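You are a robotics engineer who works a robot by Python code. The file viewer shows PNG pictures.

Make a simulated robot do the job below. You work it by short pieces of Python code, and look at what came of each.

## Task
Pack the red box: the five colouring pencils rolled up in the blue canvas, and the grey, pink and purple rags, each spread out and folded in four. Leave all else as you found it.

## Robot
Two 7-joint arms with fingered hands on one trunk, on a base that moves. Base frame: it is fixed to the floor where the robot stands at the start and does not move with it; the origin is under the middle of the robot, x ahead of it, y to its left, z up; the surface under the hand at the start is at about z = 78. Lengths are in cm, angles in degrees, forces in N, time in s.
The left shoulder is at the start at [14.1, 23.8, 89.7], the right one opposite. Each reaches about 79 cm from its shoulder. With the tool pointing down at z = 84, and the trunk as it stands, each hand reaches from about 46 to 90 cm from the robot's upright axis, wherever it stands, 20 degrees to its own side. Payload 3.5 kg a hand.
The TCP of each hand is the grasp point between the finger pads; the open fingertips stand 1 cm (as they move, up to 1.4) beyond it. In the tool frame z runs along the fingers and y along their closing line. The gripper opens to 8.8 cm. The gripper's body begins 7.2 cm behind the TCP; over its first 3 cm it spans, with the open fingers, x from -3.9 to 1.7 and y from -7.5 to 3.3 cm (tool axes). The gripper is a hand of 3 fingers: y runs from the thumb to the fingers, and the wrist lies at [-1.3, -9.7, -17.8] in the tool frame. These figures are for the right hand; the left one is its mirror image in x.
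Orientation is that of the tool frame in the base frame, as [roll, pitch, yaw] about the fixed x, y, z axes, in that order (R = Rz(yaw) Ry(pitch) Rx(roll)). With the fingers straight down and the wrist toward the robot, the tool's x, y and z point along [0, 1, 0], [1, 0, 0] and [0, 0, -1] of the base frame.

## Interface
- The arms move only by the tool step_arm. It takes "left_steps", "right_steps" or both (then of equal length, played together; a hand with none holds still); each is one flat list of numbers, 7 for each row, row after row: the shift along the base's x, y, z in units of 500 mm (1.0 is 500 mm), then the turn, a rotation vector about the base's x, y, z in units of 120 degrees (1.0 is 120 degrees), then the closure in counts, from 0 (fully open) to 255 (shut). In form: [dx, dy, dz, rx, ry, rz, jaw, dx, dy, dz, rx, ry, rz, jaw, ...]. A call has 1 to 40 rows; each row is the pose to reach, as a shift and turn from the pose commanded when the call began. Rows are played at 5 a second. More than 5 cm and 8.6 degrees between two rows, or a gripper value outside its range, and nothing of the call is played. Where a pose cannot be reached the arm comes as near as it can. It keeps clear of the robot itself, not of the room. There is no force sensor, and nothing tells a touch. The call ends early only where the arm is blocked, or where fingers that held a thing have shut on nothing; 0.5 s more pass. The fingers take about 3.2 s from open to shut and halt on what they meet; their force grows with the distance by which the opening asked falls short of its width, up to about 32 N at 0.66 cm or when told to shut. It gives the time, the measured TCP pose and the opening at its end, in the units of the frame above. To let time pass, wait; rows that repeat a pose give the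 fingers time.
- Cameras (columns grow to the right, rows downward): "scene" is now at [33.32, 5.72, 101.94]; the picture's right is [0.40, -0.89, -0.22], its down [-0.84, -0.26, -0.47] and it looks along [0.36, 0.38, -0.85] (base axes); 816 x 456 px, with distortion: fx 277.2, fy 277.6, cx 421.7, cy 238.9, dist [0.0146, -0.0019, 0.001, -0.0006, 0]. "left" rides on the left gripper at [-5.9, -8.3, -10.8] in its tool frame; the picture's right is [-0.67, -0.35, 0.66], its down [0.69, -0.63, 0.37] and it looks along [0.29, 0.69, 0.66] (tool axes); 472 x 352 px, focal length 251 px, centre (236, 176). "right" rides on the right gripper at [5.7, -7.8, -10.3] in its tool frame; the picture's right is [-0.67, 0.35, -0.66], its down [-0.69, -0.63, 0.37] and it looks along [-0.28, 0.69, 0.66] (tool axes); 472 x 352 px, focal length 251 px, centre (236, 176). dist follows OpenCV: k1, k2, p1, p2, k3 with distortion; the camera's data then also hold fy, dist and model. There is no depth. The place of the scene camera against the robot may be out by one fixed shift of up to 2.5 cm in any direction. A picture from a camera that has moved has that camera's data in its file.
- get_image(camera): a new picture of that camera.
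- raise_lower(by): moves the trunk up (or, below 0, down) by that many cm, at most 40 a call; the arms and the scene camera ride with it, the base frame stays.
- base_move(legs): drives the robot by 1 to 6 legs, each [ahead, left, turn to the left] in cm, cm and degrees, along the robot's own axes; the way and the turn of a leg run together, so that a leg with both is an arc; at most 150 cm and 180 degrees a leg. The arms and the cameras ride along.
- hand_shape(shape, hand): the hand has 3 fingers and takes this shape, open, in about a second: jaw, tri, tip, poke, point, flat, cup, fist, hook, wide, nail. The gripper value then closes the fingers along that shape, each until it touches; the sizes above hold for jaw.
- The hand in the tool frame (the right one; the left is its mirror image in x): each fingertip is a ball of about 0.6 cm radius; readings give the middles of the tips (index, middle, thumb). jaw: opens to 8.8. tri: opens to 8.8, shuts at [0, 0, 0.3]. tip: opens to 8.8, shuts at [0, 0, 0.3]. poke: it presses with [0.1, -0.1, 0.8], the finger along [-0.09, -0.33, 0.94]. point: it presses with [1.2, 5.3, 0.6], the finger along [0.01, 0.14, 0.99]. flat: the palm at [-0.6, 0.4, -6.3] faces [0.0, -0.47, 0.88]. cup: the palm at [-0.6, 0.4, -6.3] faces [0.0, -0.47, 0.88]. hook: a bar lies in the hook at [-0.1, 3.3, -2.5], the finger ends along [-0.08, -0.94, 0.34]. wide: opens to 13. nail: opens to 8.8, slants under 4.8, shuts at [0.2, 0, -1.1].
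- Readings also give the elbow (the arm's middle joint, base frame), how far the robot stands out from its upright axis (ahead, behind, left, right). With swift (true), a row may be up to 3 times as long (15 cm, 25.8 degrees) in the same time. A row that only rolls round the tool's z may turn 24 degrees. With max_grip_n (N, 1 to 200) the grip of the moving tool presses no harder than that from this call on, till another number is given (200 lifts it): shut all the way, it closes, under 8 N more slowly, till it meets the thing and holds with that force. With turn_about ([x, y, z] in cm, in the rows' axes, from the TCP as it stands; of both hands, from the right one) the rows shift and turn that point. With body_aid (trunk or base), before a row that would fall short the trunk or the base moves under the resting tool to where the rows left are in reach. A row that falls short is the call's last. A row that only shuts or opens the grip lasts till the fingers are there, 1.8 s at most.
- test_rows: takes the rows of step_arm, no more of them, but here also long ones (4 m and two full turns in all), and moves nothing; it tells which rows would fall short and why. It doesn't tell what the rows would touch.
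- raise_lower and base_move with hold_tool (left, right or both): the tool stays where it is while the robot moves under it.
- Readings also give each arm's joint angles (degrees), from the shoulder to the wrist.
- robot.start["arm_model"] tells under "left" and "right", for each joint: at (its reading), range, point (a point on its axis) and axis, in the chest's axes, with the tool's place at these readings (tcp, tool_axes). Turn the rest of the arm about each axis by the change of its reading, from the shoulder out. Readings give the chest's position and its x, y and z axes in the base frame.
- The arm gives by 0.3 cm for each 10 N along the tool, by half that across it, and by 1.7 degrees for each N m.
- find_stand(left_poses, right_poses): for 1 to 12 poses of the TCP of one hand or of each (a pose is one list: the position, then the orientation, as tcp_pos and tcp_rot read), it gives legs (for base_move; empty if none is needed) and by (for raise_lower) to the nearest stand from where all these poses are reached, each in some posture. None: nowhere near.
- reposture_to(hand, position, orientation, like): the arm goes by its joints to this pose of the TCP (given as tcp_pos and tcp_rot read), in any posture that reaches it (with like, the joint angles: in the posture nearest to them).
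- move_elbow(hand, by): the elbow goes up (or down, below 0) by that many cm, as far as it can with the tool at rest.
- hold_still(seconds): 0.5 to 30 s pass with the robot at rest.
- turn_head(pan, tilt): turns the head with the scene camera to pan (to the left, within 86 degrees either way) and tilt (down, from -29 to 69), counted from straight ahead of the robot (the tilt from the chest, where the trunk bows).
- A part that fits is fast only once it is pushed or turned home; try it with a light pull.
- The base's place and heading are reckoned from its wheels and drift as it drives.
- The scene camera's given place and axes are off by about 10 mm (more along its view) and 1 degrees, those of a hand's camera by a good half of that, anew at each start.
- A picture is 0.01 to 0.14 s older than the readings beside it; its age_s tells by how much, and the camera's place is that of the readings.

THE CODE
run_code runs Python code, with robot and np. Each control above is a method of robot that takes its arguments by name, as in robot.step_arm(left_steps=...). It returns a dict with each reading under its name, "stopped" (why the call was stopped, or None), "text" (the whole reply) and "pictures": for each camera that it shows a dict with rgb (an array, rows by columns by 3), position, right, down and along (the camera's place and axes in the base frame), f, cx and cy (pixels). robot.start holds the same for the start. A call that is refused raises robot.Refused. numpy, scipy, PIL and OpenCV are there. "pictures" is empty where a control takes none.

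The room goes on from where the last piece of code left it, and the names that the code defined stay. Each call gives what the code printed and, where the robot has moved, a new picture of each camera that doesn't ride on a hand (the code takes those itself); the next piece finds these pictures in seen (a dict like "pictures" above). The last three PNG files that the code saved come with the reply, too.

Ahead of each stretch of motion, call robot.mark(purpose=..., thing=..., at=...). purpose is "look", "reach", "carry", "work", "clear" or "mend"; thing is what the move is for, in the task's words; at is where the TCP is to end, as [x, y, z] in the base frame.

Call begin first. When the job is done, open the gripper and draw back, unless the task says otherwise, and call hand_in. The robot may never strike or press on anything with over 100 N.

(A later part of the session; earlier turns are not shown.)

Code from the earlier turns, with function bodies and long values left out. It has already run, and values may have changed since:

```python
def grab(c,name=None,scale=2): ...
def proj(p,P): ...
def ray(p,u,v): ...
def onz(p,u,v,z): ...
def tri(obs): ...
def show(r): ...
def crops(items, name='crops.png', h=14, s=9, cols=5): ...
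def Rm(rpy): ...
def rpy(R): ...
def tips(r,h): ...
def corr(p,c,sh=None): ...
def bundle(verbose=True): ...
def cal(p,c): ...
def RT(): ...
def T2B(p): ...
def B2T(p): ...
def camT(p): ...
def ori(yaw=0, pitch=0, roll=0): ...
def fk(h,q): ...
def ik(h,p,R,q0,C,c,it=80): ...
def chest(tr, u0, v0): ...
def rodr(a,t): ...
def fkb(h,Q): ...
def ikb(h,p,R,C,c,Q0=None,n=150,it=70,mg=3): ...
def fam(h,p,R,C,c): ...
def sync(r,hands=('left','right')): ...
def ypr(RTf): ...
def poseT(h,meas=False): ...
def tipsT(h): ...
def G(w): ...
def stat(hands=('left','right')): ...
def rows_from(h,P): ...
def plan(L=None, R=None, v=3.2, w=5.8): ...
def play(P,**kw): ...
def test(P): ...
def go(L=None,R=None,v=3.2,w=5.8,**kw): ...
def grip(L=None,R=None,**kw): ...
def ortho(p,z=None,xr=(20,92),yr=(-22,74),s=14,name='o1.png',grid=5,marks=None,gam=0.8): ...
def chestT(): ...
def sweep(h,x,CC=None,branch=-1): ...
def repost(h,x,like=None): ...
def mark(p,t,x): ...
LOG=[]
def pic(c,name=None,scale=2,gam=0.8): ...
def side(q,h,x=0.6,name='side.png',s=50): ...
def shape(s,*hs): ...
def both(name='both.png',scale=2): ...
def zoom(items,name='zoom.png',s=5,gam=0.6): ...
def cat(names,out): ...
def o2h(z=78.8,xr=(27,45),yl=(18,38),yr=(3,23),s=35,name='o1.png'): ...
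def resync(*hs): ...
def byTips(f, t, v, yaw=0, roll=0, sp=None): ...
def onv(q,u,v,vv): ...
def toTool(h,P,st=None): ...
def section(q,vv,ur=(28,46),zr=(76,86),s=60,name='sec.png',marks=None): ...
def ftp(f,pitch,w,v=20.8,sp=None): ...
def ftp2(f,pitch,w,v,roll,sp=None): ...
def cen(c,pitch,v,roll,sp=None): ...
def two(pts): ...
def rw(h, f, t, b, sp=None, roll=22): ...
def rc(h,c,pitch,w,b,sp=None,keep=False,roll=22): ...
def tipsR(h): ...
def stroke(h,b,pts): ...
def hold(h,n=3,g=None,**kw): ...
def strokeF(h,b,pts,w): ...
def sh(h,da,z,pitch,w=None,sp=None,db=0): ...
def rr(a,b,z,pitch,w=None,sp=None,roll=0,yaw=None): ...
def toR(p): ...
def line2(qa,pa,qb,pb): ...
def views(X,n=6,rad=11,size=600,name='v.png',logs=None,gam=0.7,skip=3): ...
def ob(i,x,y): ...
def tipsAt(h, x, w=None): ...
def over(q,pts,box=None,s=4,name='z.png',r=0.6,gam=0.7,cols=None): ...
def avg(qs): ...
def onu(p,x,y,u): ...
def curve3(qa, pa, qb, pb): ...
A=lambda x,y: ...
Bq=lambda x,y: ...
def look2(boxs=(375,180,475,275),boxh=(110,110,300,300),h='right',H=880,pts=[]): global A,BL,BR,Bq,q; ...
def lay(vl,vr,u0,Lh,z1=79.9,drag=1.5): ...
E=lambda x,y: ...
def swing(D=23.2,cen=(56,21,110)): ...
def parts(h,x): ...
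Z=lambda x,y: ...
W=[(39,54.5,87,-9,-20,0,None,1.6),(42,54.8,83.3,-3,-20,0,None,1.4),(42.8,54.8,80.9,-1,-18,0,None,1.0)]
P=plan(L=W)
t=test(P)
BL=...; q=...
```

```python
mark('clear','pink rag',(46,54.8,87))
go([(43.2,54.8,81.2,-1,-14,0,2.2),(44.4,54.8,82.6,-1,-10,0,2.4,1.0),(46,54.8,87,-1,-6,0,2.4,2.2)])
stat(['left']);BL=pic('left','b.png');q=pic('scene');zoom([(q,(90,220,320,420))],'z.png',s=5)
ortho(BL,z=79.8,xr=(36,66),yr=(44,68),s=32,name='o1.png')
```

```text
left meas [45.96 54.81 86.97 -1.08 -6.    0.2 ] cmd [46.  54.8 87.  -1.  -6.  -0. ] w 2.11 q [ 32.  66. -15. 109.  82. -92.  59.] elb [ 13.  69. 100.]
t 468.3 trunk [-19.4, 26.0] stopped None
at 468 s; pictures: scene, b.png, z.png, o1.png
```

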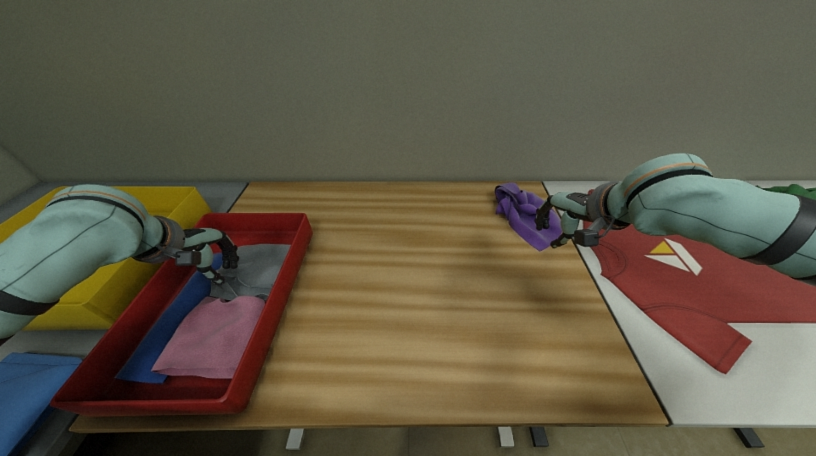

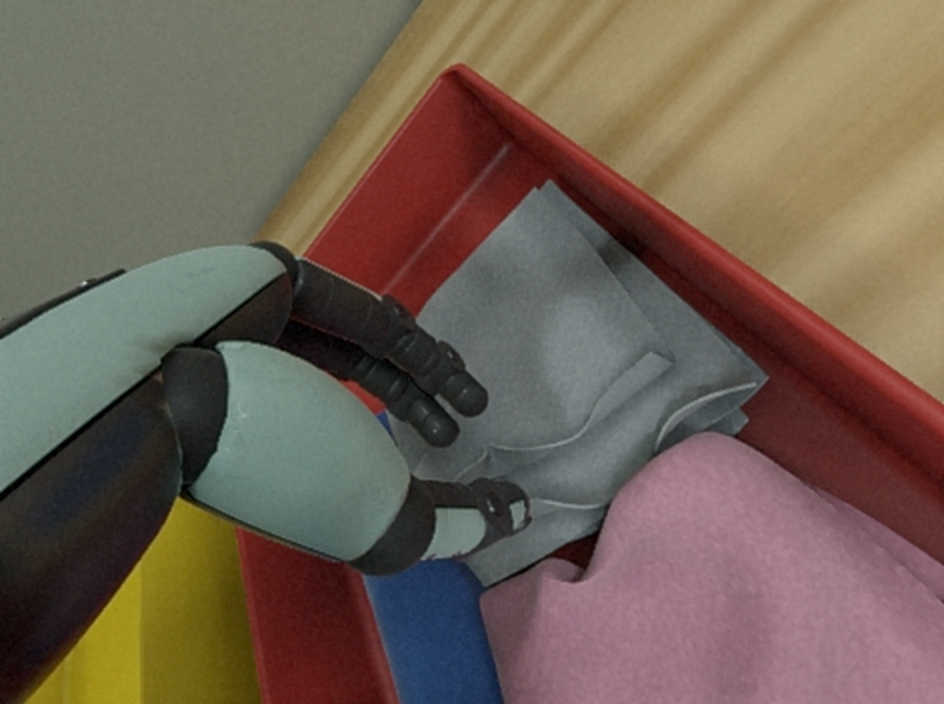

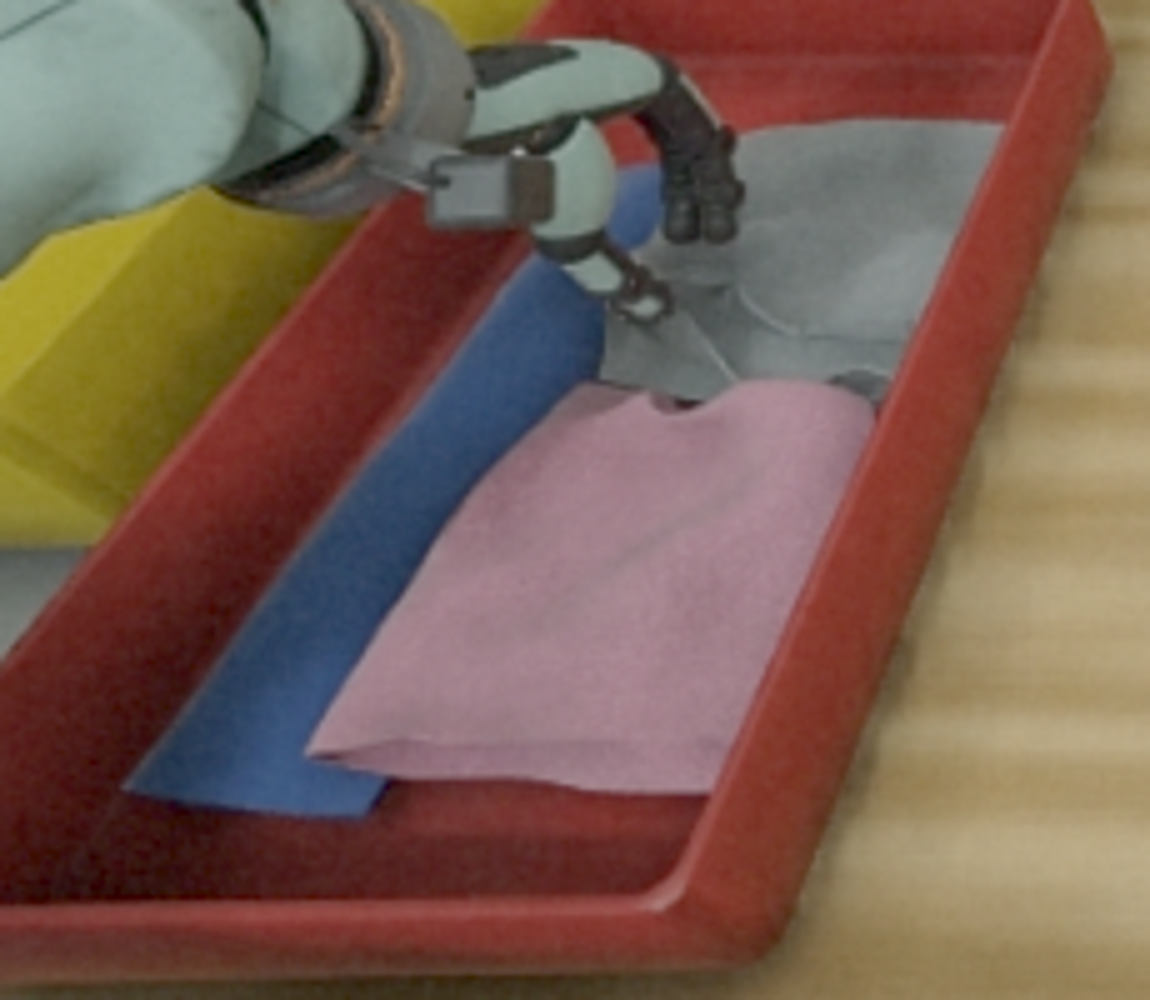

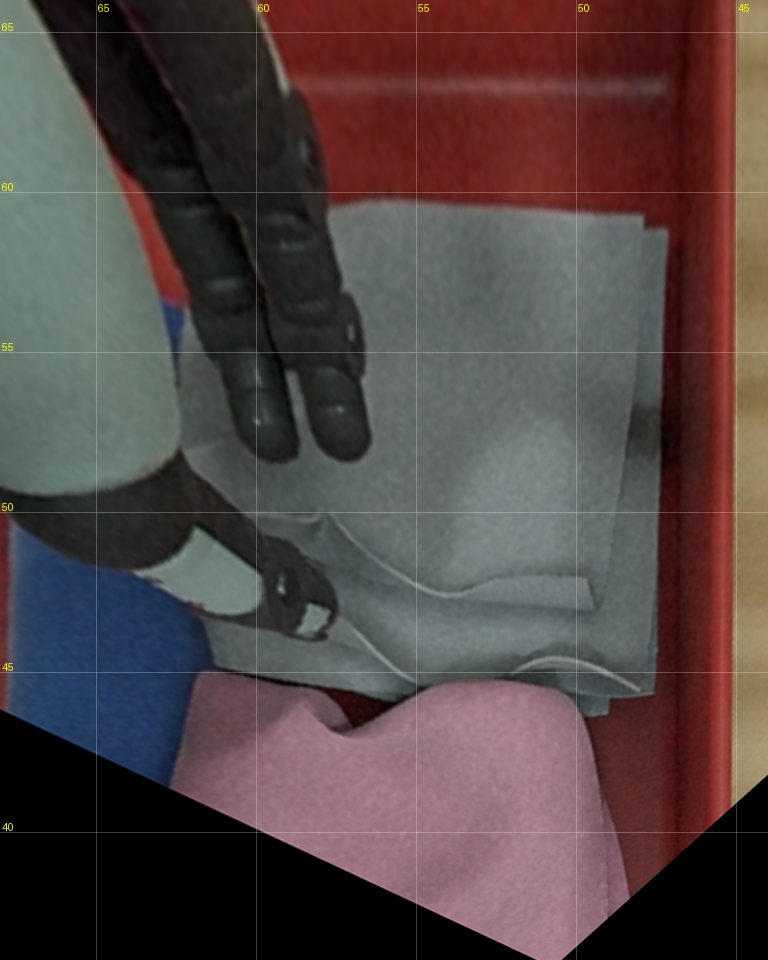

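```python
n=len(LOG);print(n,[(i,LOG[i]['cam']) for i in range(n-14,n)])
views((50,58,81),n=6,rad=9,logs=range(n-60,n),skip=4)
```

```text
349 [(335, 'right'), (336, 'scene'), (337, 'left'), (338, 'right'), (339, 'scene'), (340, 'left'), (341, 'right'), (342, 'scene'), (343, 'left'), (344, 'scene'), (345, 'left'), (346, 'scene'), (347, 'left'), (348, 'scene')]
345 left 20 [38. 49. 94.] x0,y0,scale [22.66 43.57  2.27]
347 left 23 [39. 49. 98.] x0,y0,scale [120.29 107.91   2.62]
343 left 32 [ 28.  49. 103.] x0,y0,scale [91.95 92.91  3.74]
340 left 41 [ 23.  49. 111.] x0,y0,scale [159.76  77.86   4.73]
332 right 41 [34. 21. 92.] x0,y0,scale [280.56  58.55   4.79]
306 right 64 [36. -4. 89.] x0,y0,scale [275.7   44.01   7.37]
at 468 s; pictures: v.png
```

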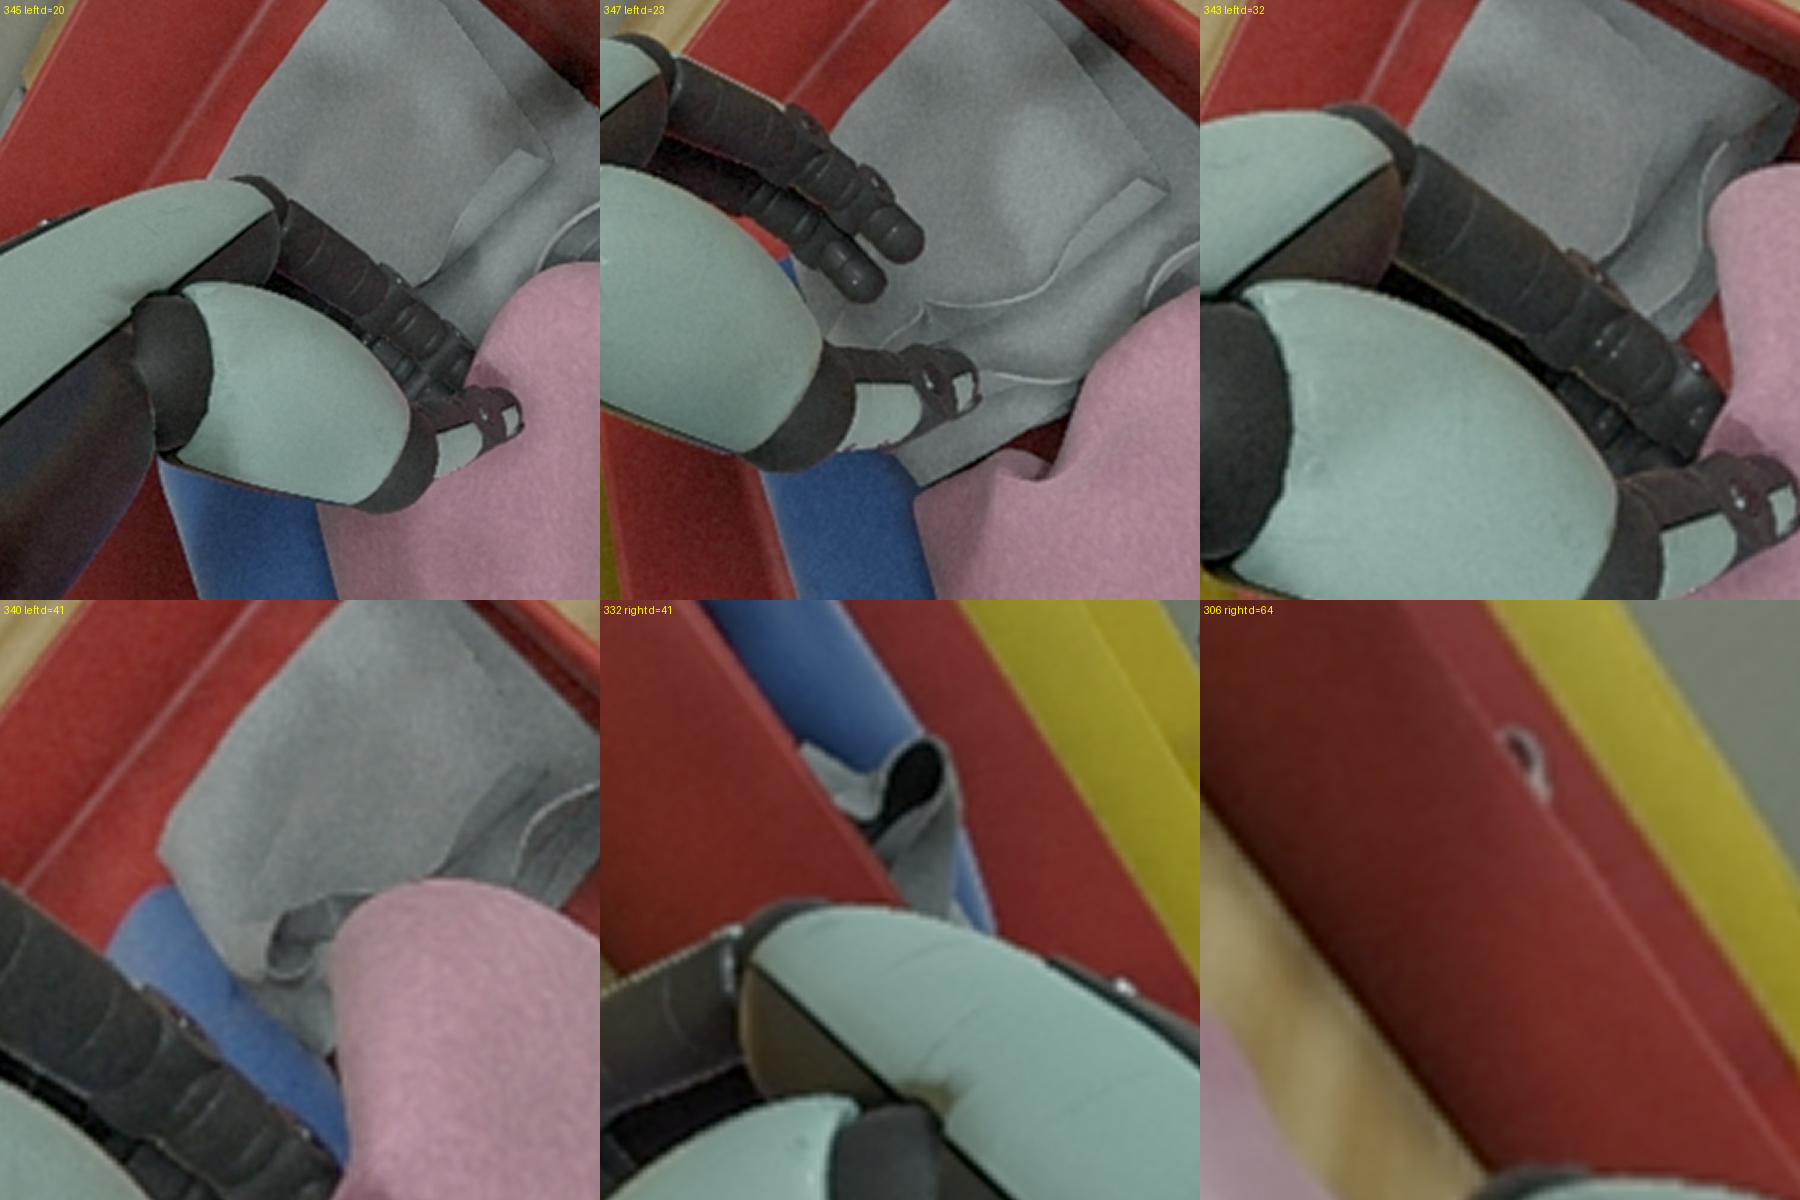

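```python
print(tri([(LOG[332],348.4,88.8),(LOG[340],216.8,151.9)]))
print(tri([(LOG[332],348.4,88.8),(LOG[344],213,278)]))
print(tri([(LOG[340],216.8,151.9),(LOG[344],213,278)]))
# top layer edge: cusp and mid
print('cusp',tri([(LOG[347],120.29+325/2.62,107.91+303/2.62),(LOG[344],40+985/5,230+235/5)]))
zoom([(LOG[342],(195,230,305,320))],'z.png',s=12)
ortho(LOG[340],z=81,xr=(40,64),yr=(45,69),s=36,name='o1.png')
```

```text
(array([46.57, 58.83, 83.93]), [0.2597322102301441, 0.25973221023017967])
(array([46.72, 59.56, 83.66]), [0.12839642707395016, 0.12839642707395868])
(array([45.98, 58.47, 84.94]), [0.03714700037326939, 0.03714700037328087])
cusp (array([49.22, 57.33, 80.84]), [0.07718002951762236, 0.0771800295176397])
at 468 s; pictures: z.png, o1.png
```

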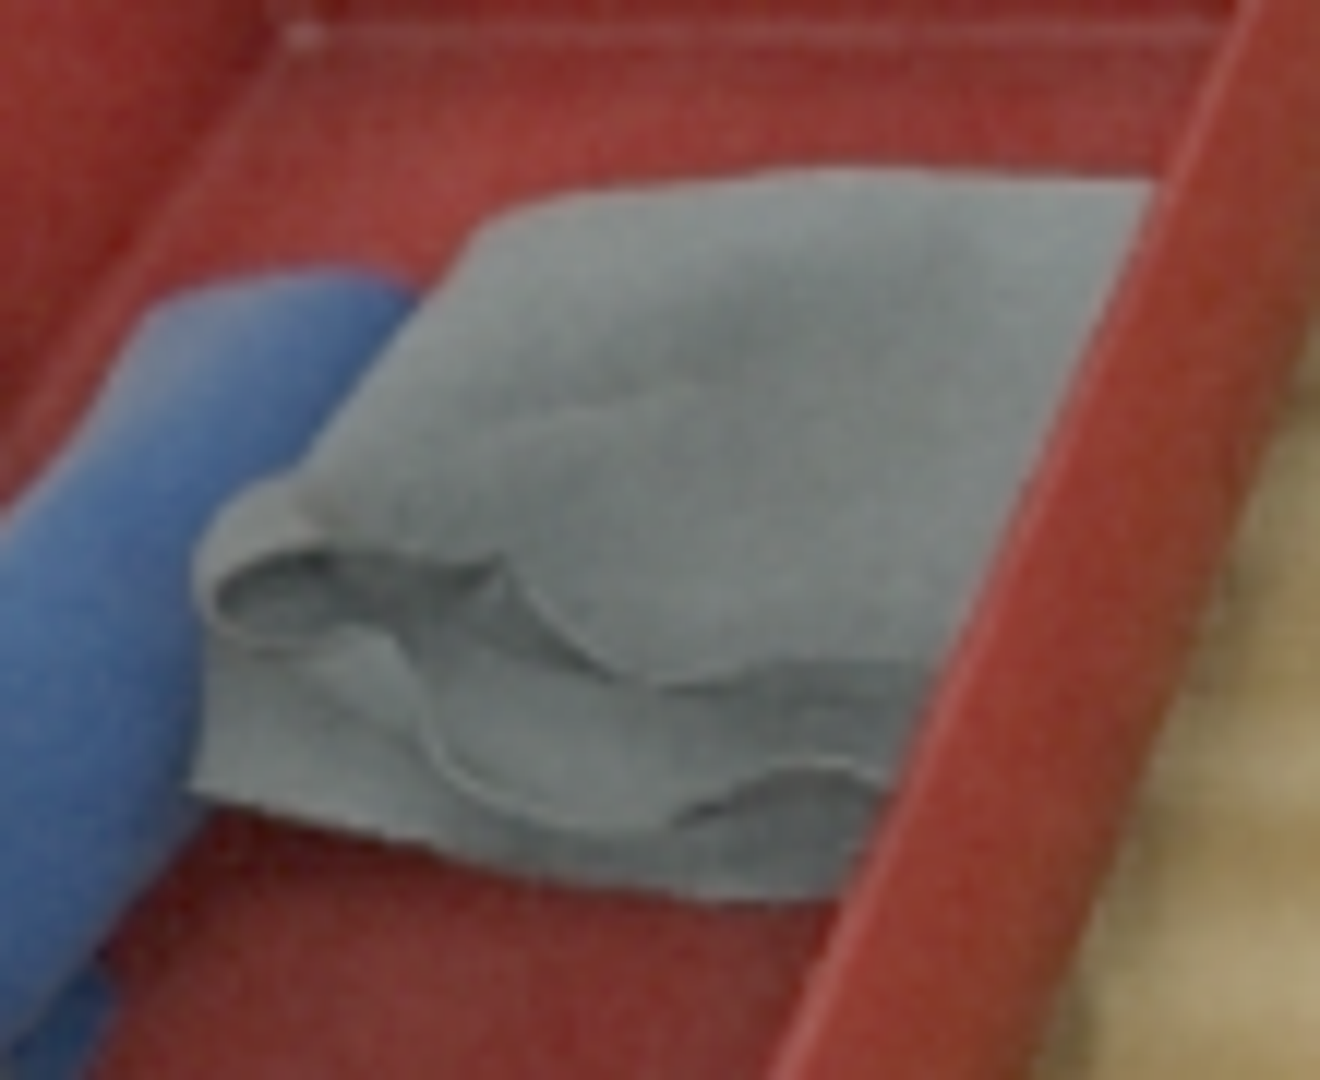

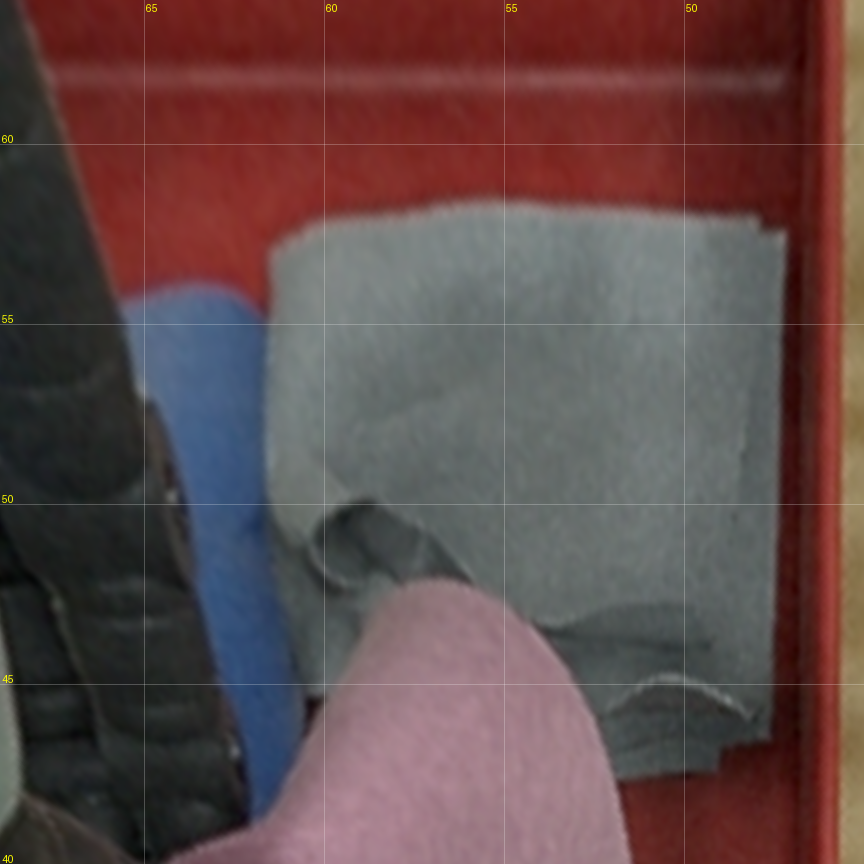

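```python
W=[(51,57.3,86,-1,-8,0,1.5,2.4),(53,58.3,82.6,-1,-10,0,0.9,1.6),(51.5,58.6,81.6,-1,-10,0,None,1.0),(46.2,59.0,81.4,-1,-10,0,None,1.1),(45.6,58.6,83.5,-1,-8,0,None,1.2),(45,55,89,-3,-4,0,None,2.4)]
P=plan(L=W);t=test(P);print(t[:300])
if t.startswith('every'):
    mark('work','grey rag',(46.2,59,81.4));play(P);stat(['left']);BL=pic('left','b.png');q=pic('scene');zoom([(q,(90,220,320,420))],'z.png',s=5)
    ortho(BL,z=80.3,xr=(36,66),yr=(44,68),s=32,name='o1.png')
```

```text
every row is in reach
left fingertips at the last pose, as now bent (base frame): [[34.2, 63.0, 88.6], [33.9, 64.4, 88.5], [30.6, 63.0, 88.8]]
left meas [44.96 55.01 89.02 -2.89 -4.1   0.1 ] cmd [45. 55. 89. -3. -4.  0.] w 0.74 q [ 30.  68. -12. 112.  84. -91.  58.] elb [ 12.  70. 101.]
t 472.0 trunk [-19.4, 26.0] stopped None
at 472 s; pictures: scene, b.png, z.png, o1.png
```

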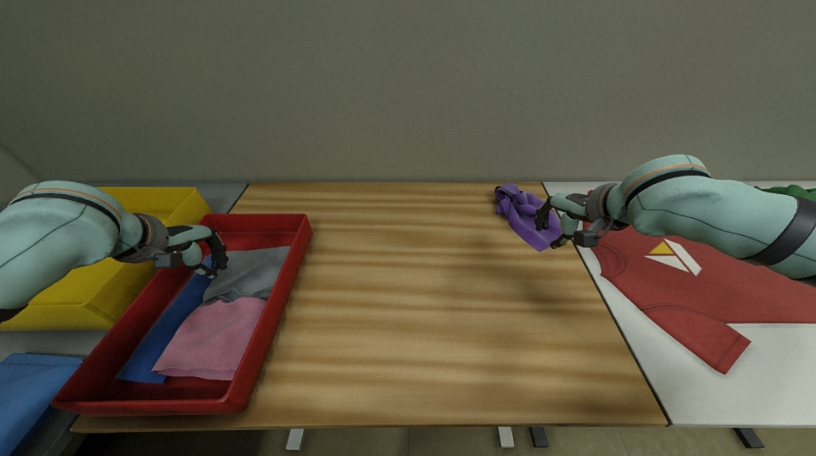

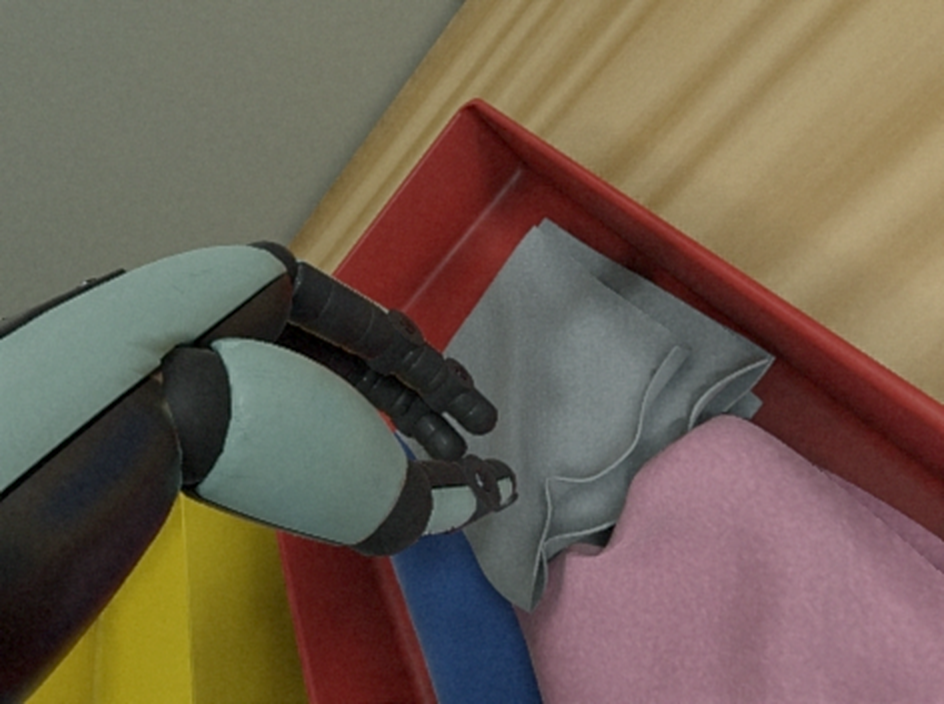

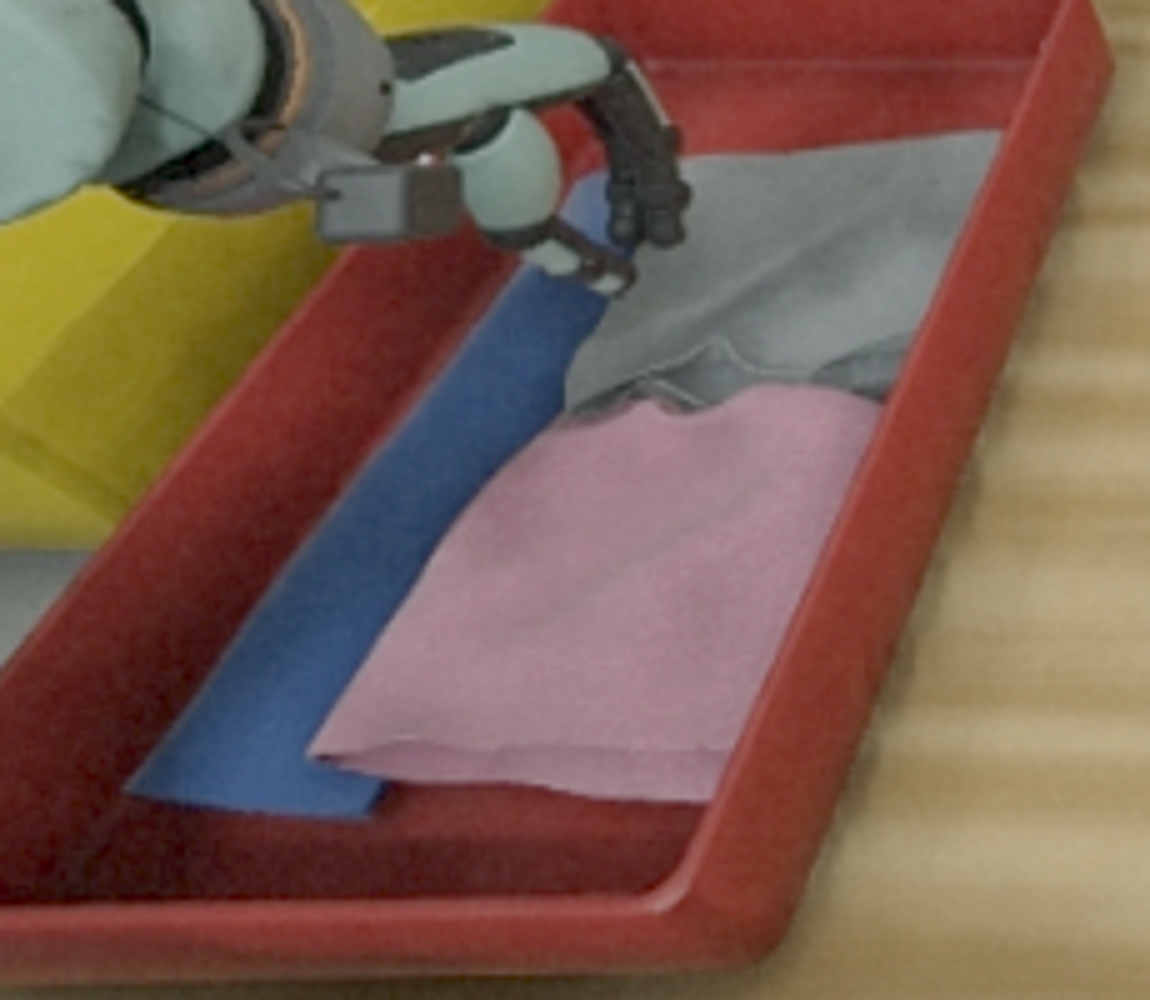

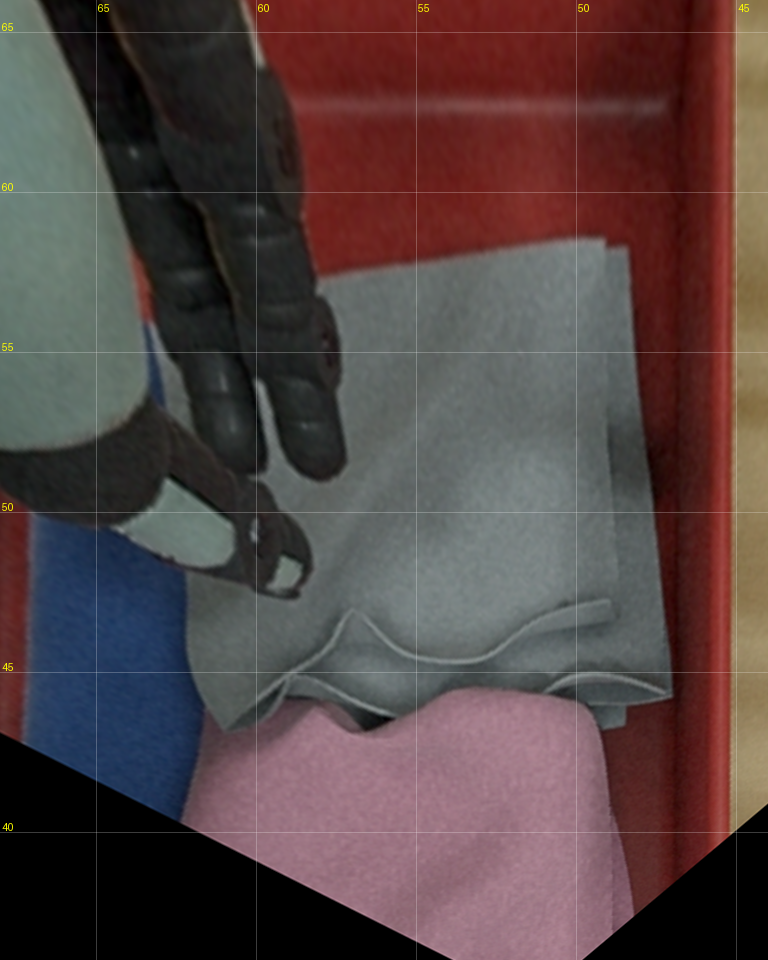

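```python
BR=pic('right')
views((63,-9,79),n=6,rad=11,skip=6)
ortho(q,z=78.5,xr=(52,86),yr=(-22,4),s=28,name='o1.png')
```

```text
195 right 29 [51. 13. 93.] x0,y0,scale [235.15 208.25   2.78]
192 right 32 [44. 14. 91.] x0,y0,scale [263.25 153.51   3.  ]
139 right 33 [38.  2. 98.] x0,y0,scale [141.7   96.22   3.17]
320 left 36 [45. 17. 96.] x0,y0,scale [ 55.85 127.69   3.41]
125 right 38 [32.  2. 98.] x0,y0,scale [162.99  85.     3.63]
235 right 39 [ 31.  -4. 101.] x0,y0,scale [232.85 159.12   3.71]
at 472 s; pictures: v.png, o1.png
```

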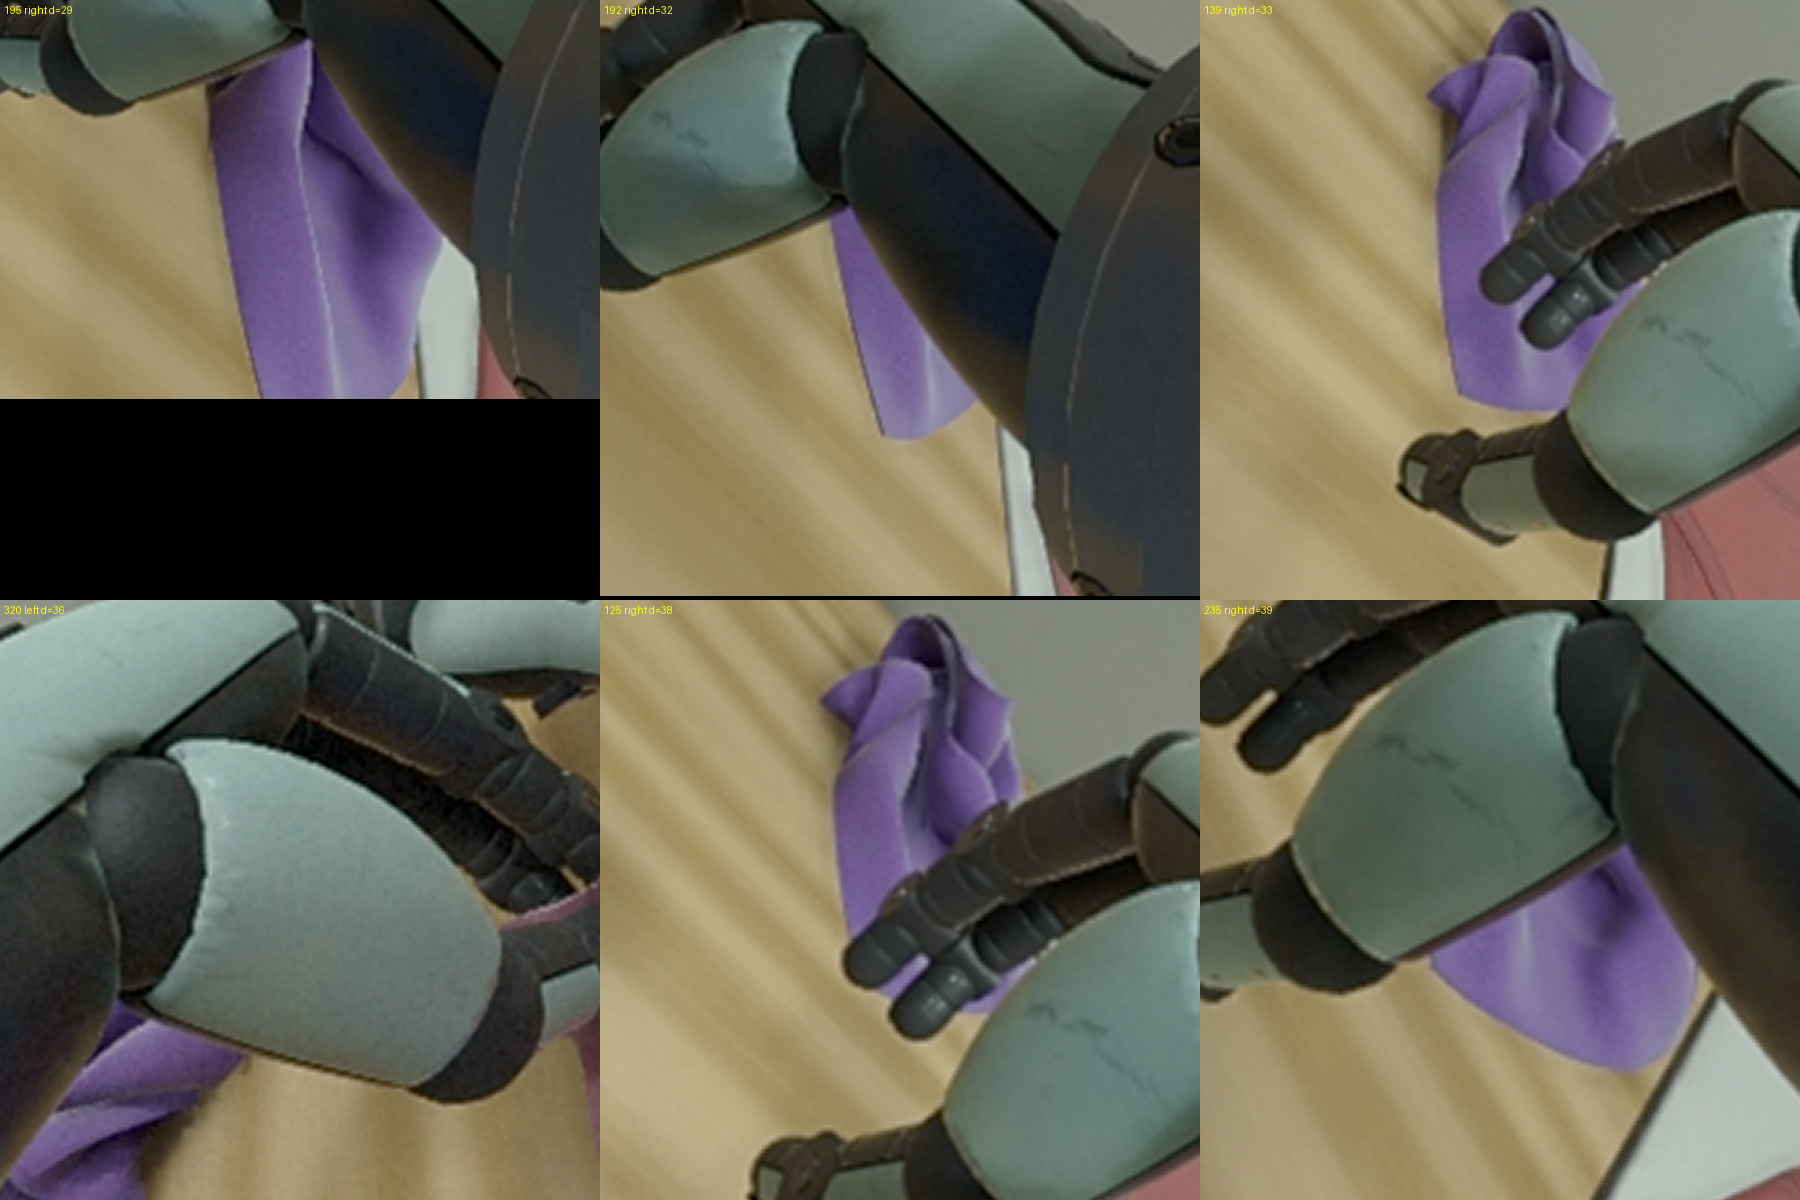

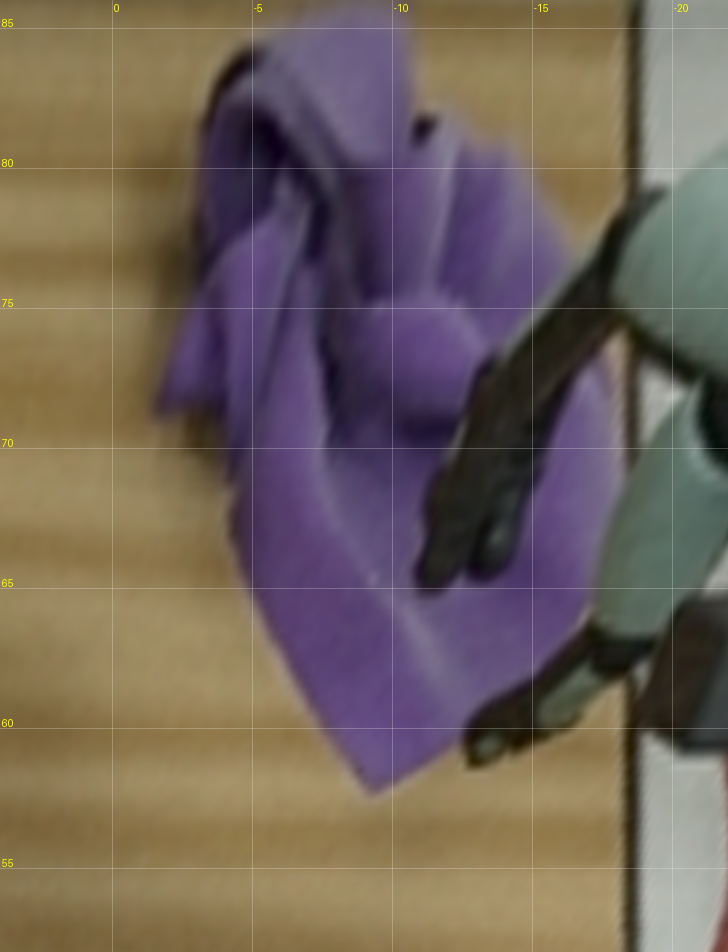

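```python
for yaw,roll in ((105,0),(100,-8),(90,0)):
    Rw=[(56,-7.5,87,60,3,0,2.8),(59.9,-9.3,82.5,yaw,0.5,roll,2.8),(60,-9.4,78.62,yaw,0.5,roll,2.8)]
    print(yaw,roll,test(plan(R=Rw))[:250].split('\n')[0])
Lw=[(45,48,95,-10,0,-20,2.5),(46,38,98,-22,0,-60,3.4)]
print(test(plan(L=Lw))[:200])
```

```text
105 0 right hand would fall short: row 13, 14, 15, 16, 17 (row 13: the arm is stretched; short by 1.0 cm and 7.0 degrees; the last pose is in reach with the trunk moved by -10.0 cm; with body_aid the robot looks for a place from which the rows are in reach
100 -8 right hand would fall short: row 13, 14, 15, 16 (row 13: the arm is stretched; short by 0.4 cm and 2.0 degrees; the last pose is in reach with the trunk moved by -15.0 cm; with body_aid the robot looks for a place from which the rows are in reach)
90 0 right hand would fall short: row 12, 13, 14, 15 (row 12: the arm is stretched; short by 0.3 cm and 1.0 degrees; the last pose is in reach with the trunk moved by -15.0 cm; with body_aid the robot looks for a place from which the rows are in reach)
every row is in reach
left fingertips at the last pose, as now bent (base frame): [[37.9, 46.1, 98.2], [38.0, 46.8, 97.1], [35.9, 46.8, 97.8]]
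at 472 s; pictures: scene
```

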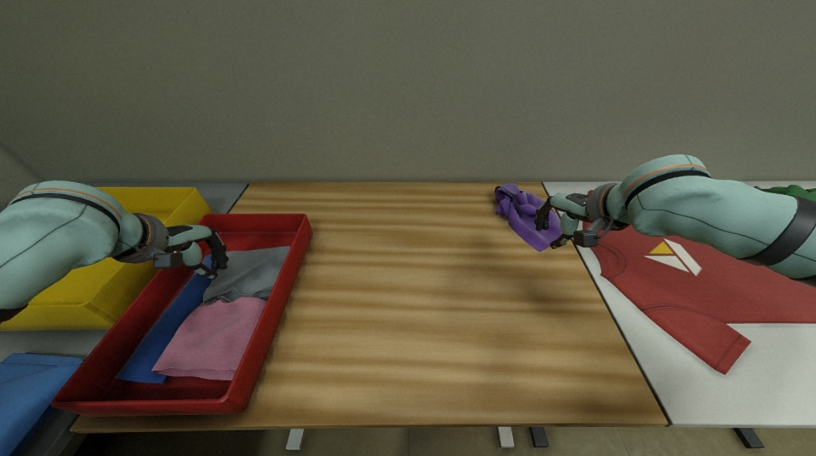

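```python
for yaw,roll in ((90,-8),(85,-4),(80,-3),(75,0)):
    Rw=[(56,-7.5,87,55,3,0,2.8),(59.8,-9.4,82.5,yaw,0.5,roll,2.8),(59.9,-9.4,78.62,yaw,0.5,roll,2.8),(58,-8,84,yaw,3,roll,None),(51,19,121,85,12,0,None)]
    print(yaw,roll,test(plan(R=Rw))[:250].split('\n')[0])
```

```text
90 -8 right hand would fall short: row 14, 15 (row 14: the arm is stretched; short by 2.1 cm and 0.0 degrees; another posture of the arm reaches the last pose; with body_aid the robot looks for a place from which the rows are in reach)
85 -4 right hand would fall short: row 13, 14 (row 13: the arm is stretched; short by 2.7 cm and 0.0 degrees; another posture of the arm reaches the last pose; with body_aid the robot looks for a place from which the rows are in reach)
80 -3 right hand would fall short: row 12, 13, 14, 15, 16, 17, 18, 19, 20, 21, 22, 23, 24, 25, 26, 27, 28, 29 (row 12: the arm is stretched; short by 0.8 cm and 0.0 degrees; another posture of the arm reaches the last pose; with body_aid the robot looks fo
75 0 right hand would fall short: row 11, 12 (row 11: the arm is stretched; short by 0.9 cm and 0.0 degrees; another posture of the arm reaches the last pose; with body_aid the robot looks for a place from which the rows are in reach)
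at 472 s; pictures: scene
```

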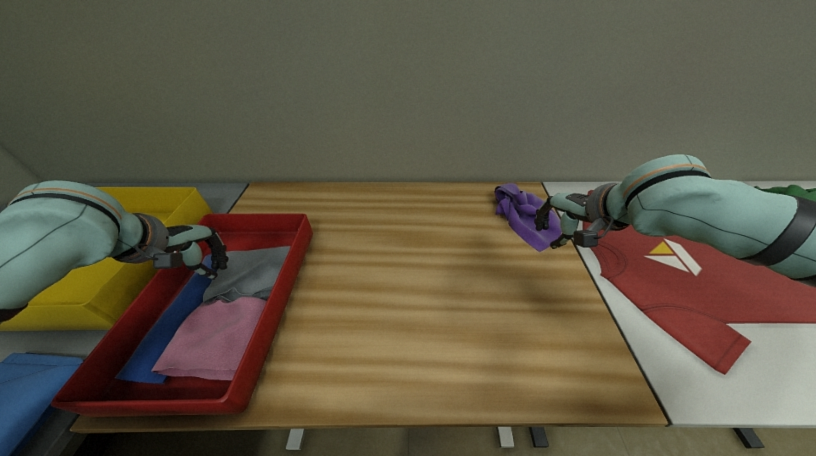

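```python
for yaw,roll in ((95,-18),(90,-14),(80,-12),(70,-8),(60,-4)):
    Rw=[(56,-7.5,87,55,3,roll*.7,2.8),(59.6,-9.4,82.5,yaw,0.5,roll,2.8),(59.9,-9.4,78.7,yaw,0.5,roll,2.8),(58,-8,84,yaw,3,roll,None),(51,19,121,85,12,0,None)]
    print(yaw,roll,test(plan(R=Rw))[:150].split('\n')[0],np.round(tipsAt('right',Rw[2]),2).tolist())
```

```text
95 -18 every row is in reach [[59.34, -7.44, 78.28], [60.71, -7.32, 78.74], [60.16, -11.43, 78.44]]
90 -14 every row is in reach [[59.49, -7.4, 78.31], [60.89, -7.4, 78.68], [59.96, -11.45, 78.44]]
80 -12 every row is in reach [[59.83, -7.35, 78.32], [61.22, -7.6, 78.64], [59.6, -11.43, 78.44]]
70 -8 every row is in reach [[60.16, -7.36, 78.35], [61.51, -7.85, 78.57], [59.23, -11.34, 78.43]]
60 -4 every row is in reach [[60.49, -7.43, 78.38], [61.74, -8.15, 78.5], [58.89, -11.18, 78.43]]
at 472 s; pictures: scene
```

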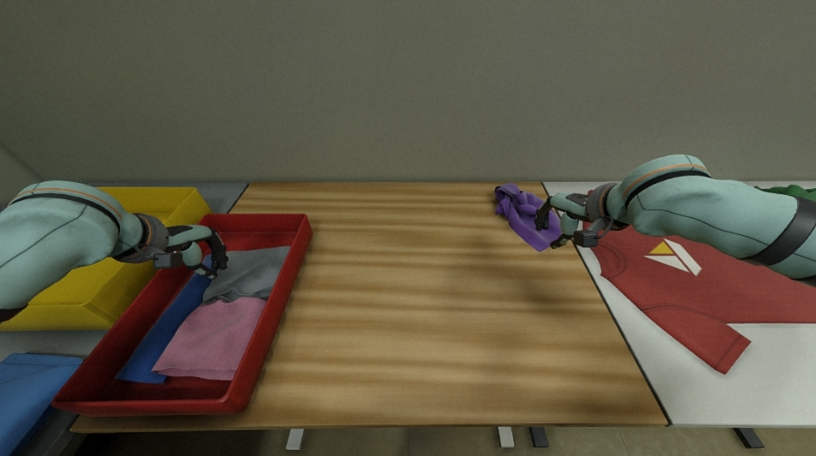

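```python
Rw=[(56,-7.5,87,55,3,-10,2.8),(59.6,-9.3,82,90,0.5,-14,2.8)]
Lw=[(45,48,95,-10,0,-25,2.5),(46,39,98,-22,0,-62,3.4)]
P=plan(Lw,Rw);t=test(P);print(t[:100])
if t.startswith('every'):
    mark('reach','purple rag',(59.9,-9.4,78.7));play(P);stat()
    BR=pic('right','b.png');q=pic('scene');ortho(BR,z=78.3,xr=(53,70),yr=(-19,-2),s=50,name='o1.png',marks=list(tipsT('right')))
```

```text
every row is in reach
left fingertips at the last pose, as now bent (base frame): [[37.7, 47.1, 98.3
left meas [ 46.    39.01  98.03 -21.7   -0.   -62.2 ] cmd [ 46.  39.  98. -22.  -0. -62.] w 3.2 q [ 37.  50.  -5.  96. 130. -81.  45.] elb [17. 64. 95.]
right meas [ 59.6   -9.34  82.04  90.12   0.49 -13.9 ] cmd [ 59.6  -9.3  82.   90.    0.5 -14. ] w 2.89 q [ 68.  45. -41.  41. 129. -88. -72.] elb [ 28. -19. 103.]
t 475.8 trunk [-19.4, 26.0] stopped None
at 476 s; pictures: scene, b.png, o1.png
```

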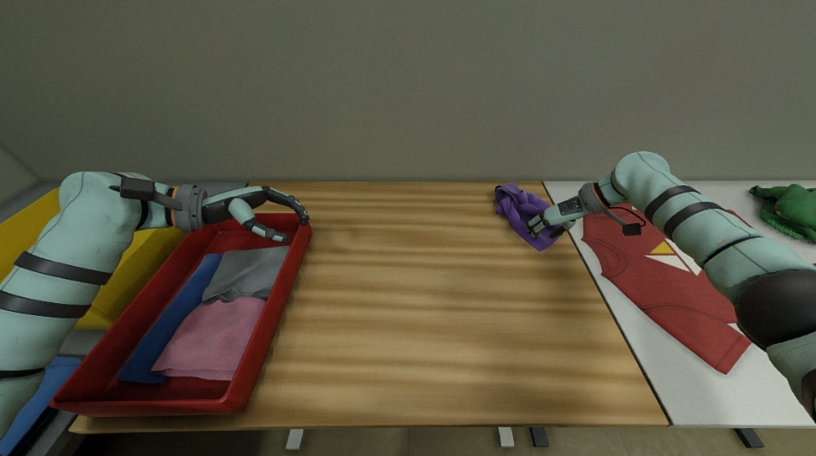

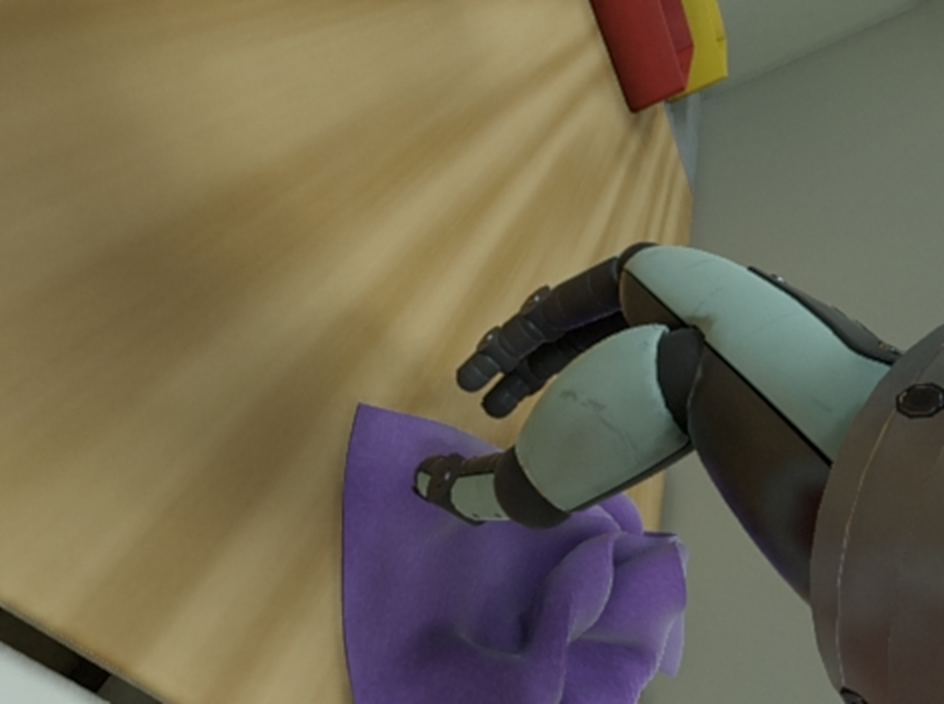

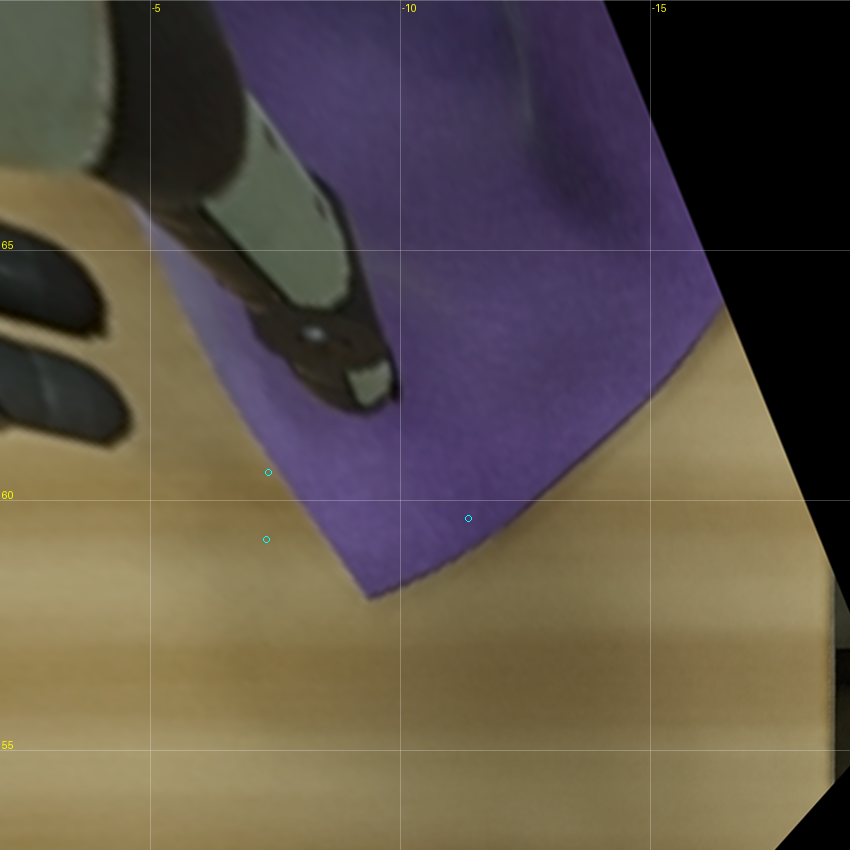

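```python
P=plan(R=[(60.3,-9.0,80.0,90,0.5,-15,2.8),(60.3,-9.0,78.75,90,0.5,-15,2.8,1.0),(60.3,-9.5,78.72,90,0.5,-15,1.6,0.5)]);t=test(P);print(t[:200])
if t.startswith('every'):
    play(P);grip(R=0,max_grip_n=20)
    mark('work','purple rag',(51,19,121))
    go(R=[(60,-9.3,81,90,1,-15,None,1.2),(58.5,-8,86,89,2,-13,None,2.2)])
    stat(['right']);BR=pic('right','b.png')
```

```text
every row is in reach
right fingertips at the last pose, as now bent (base frame): [[60.1, 5.2, 78.4], [61.4, 5.5, 78.8], [61.4, 1.4, 78.6]]
right meas [ 58.46  -8.02  86.04  88.87   2.05 -12.91] cmd [ 58.5  -8.   86.   89.    2.  -13. ] w 0.0 q [ 68.  51. -43.  53. 132. -87. -63.] elb [ 27. -21. 104.]
t 479.7 trunk [-19.4, 26.0] stopped None
at 480 s; pictures: scene, b.png
```

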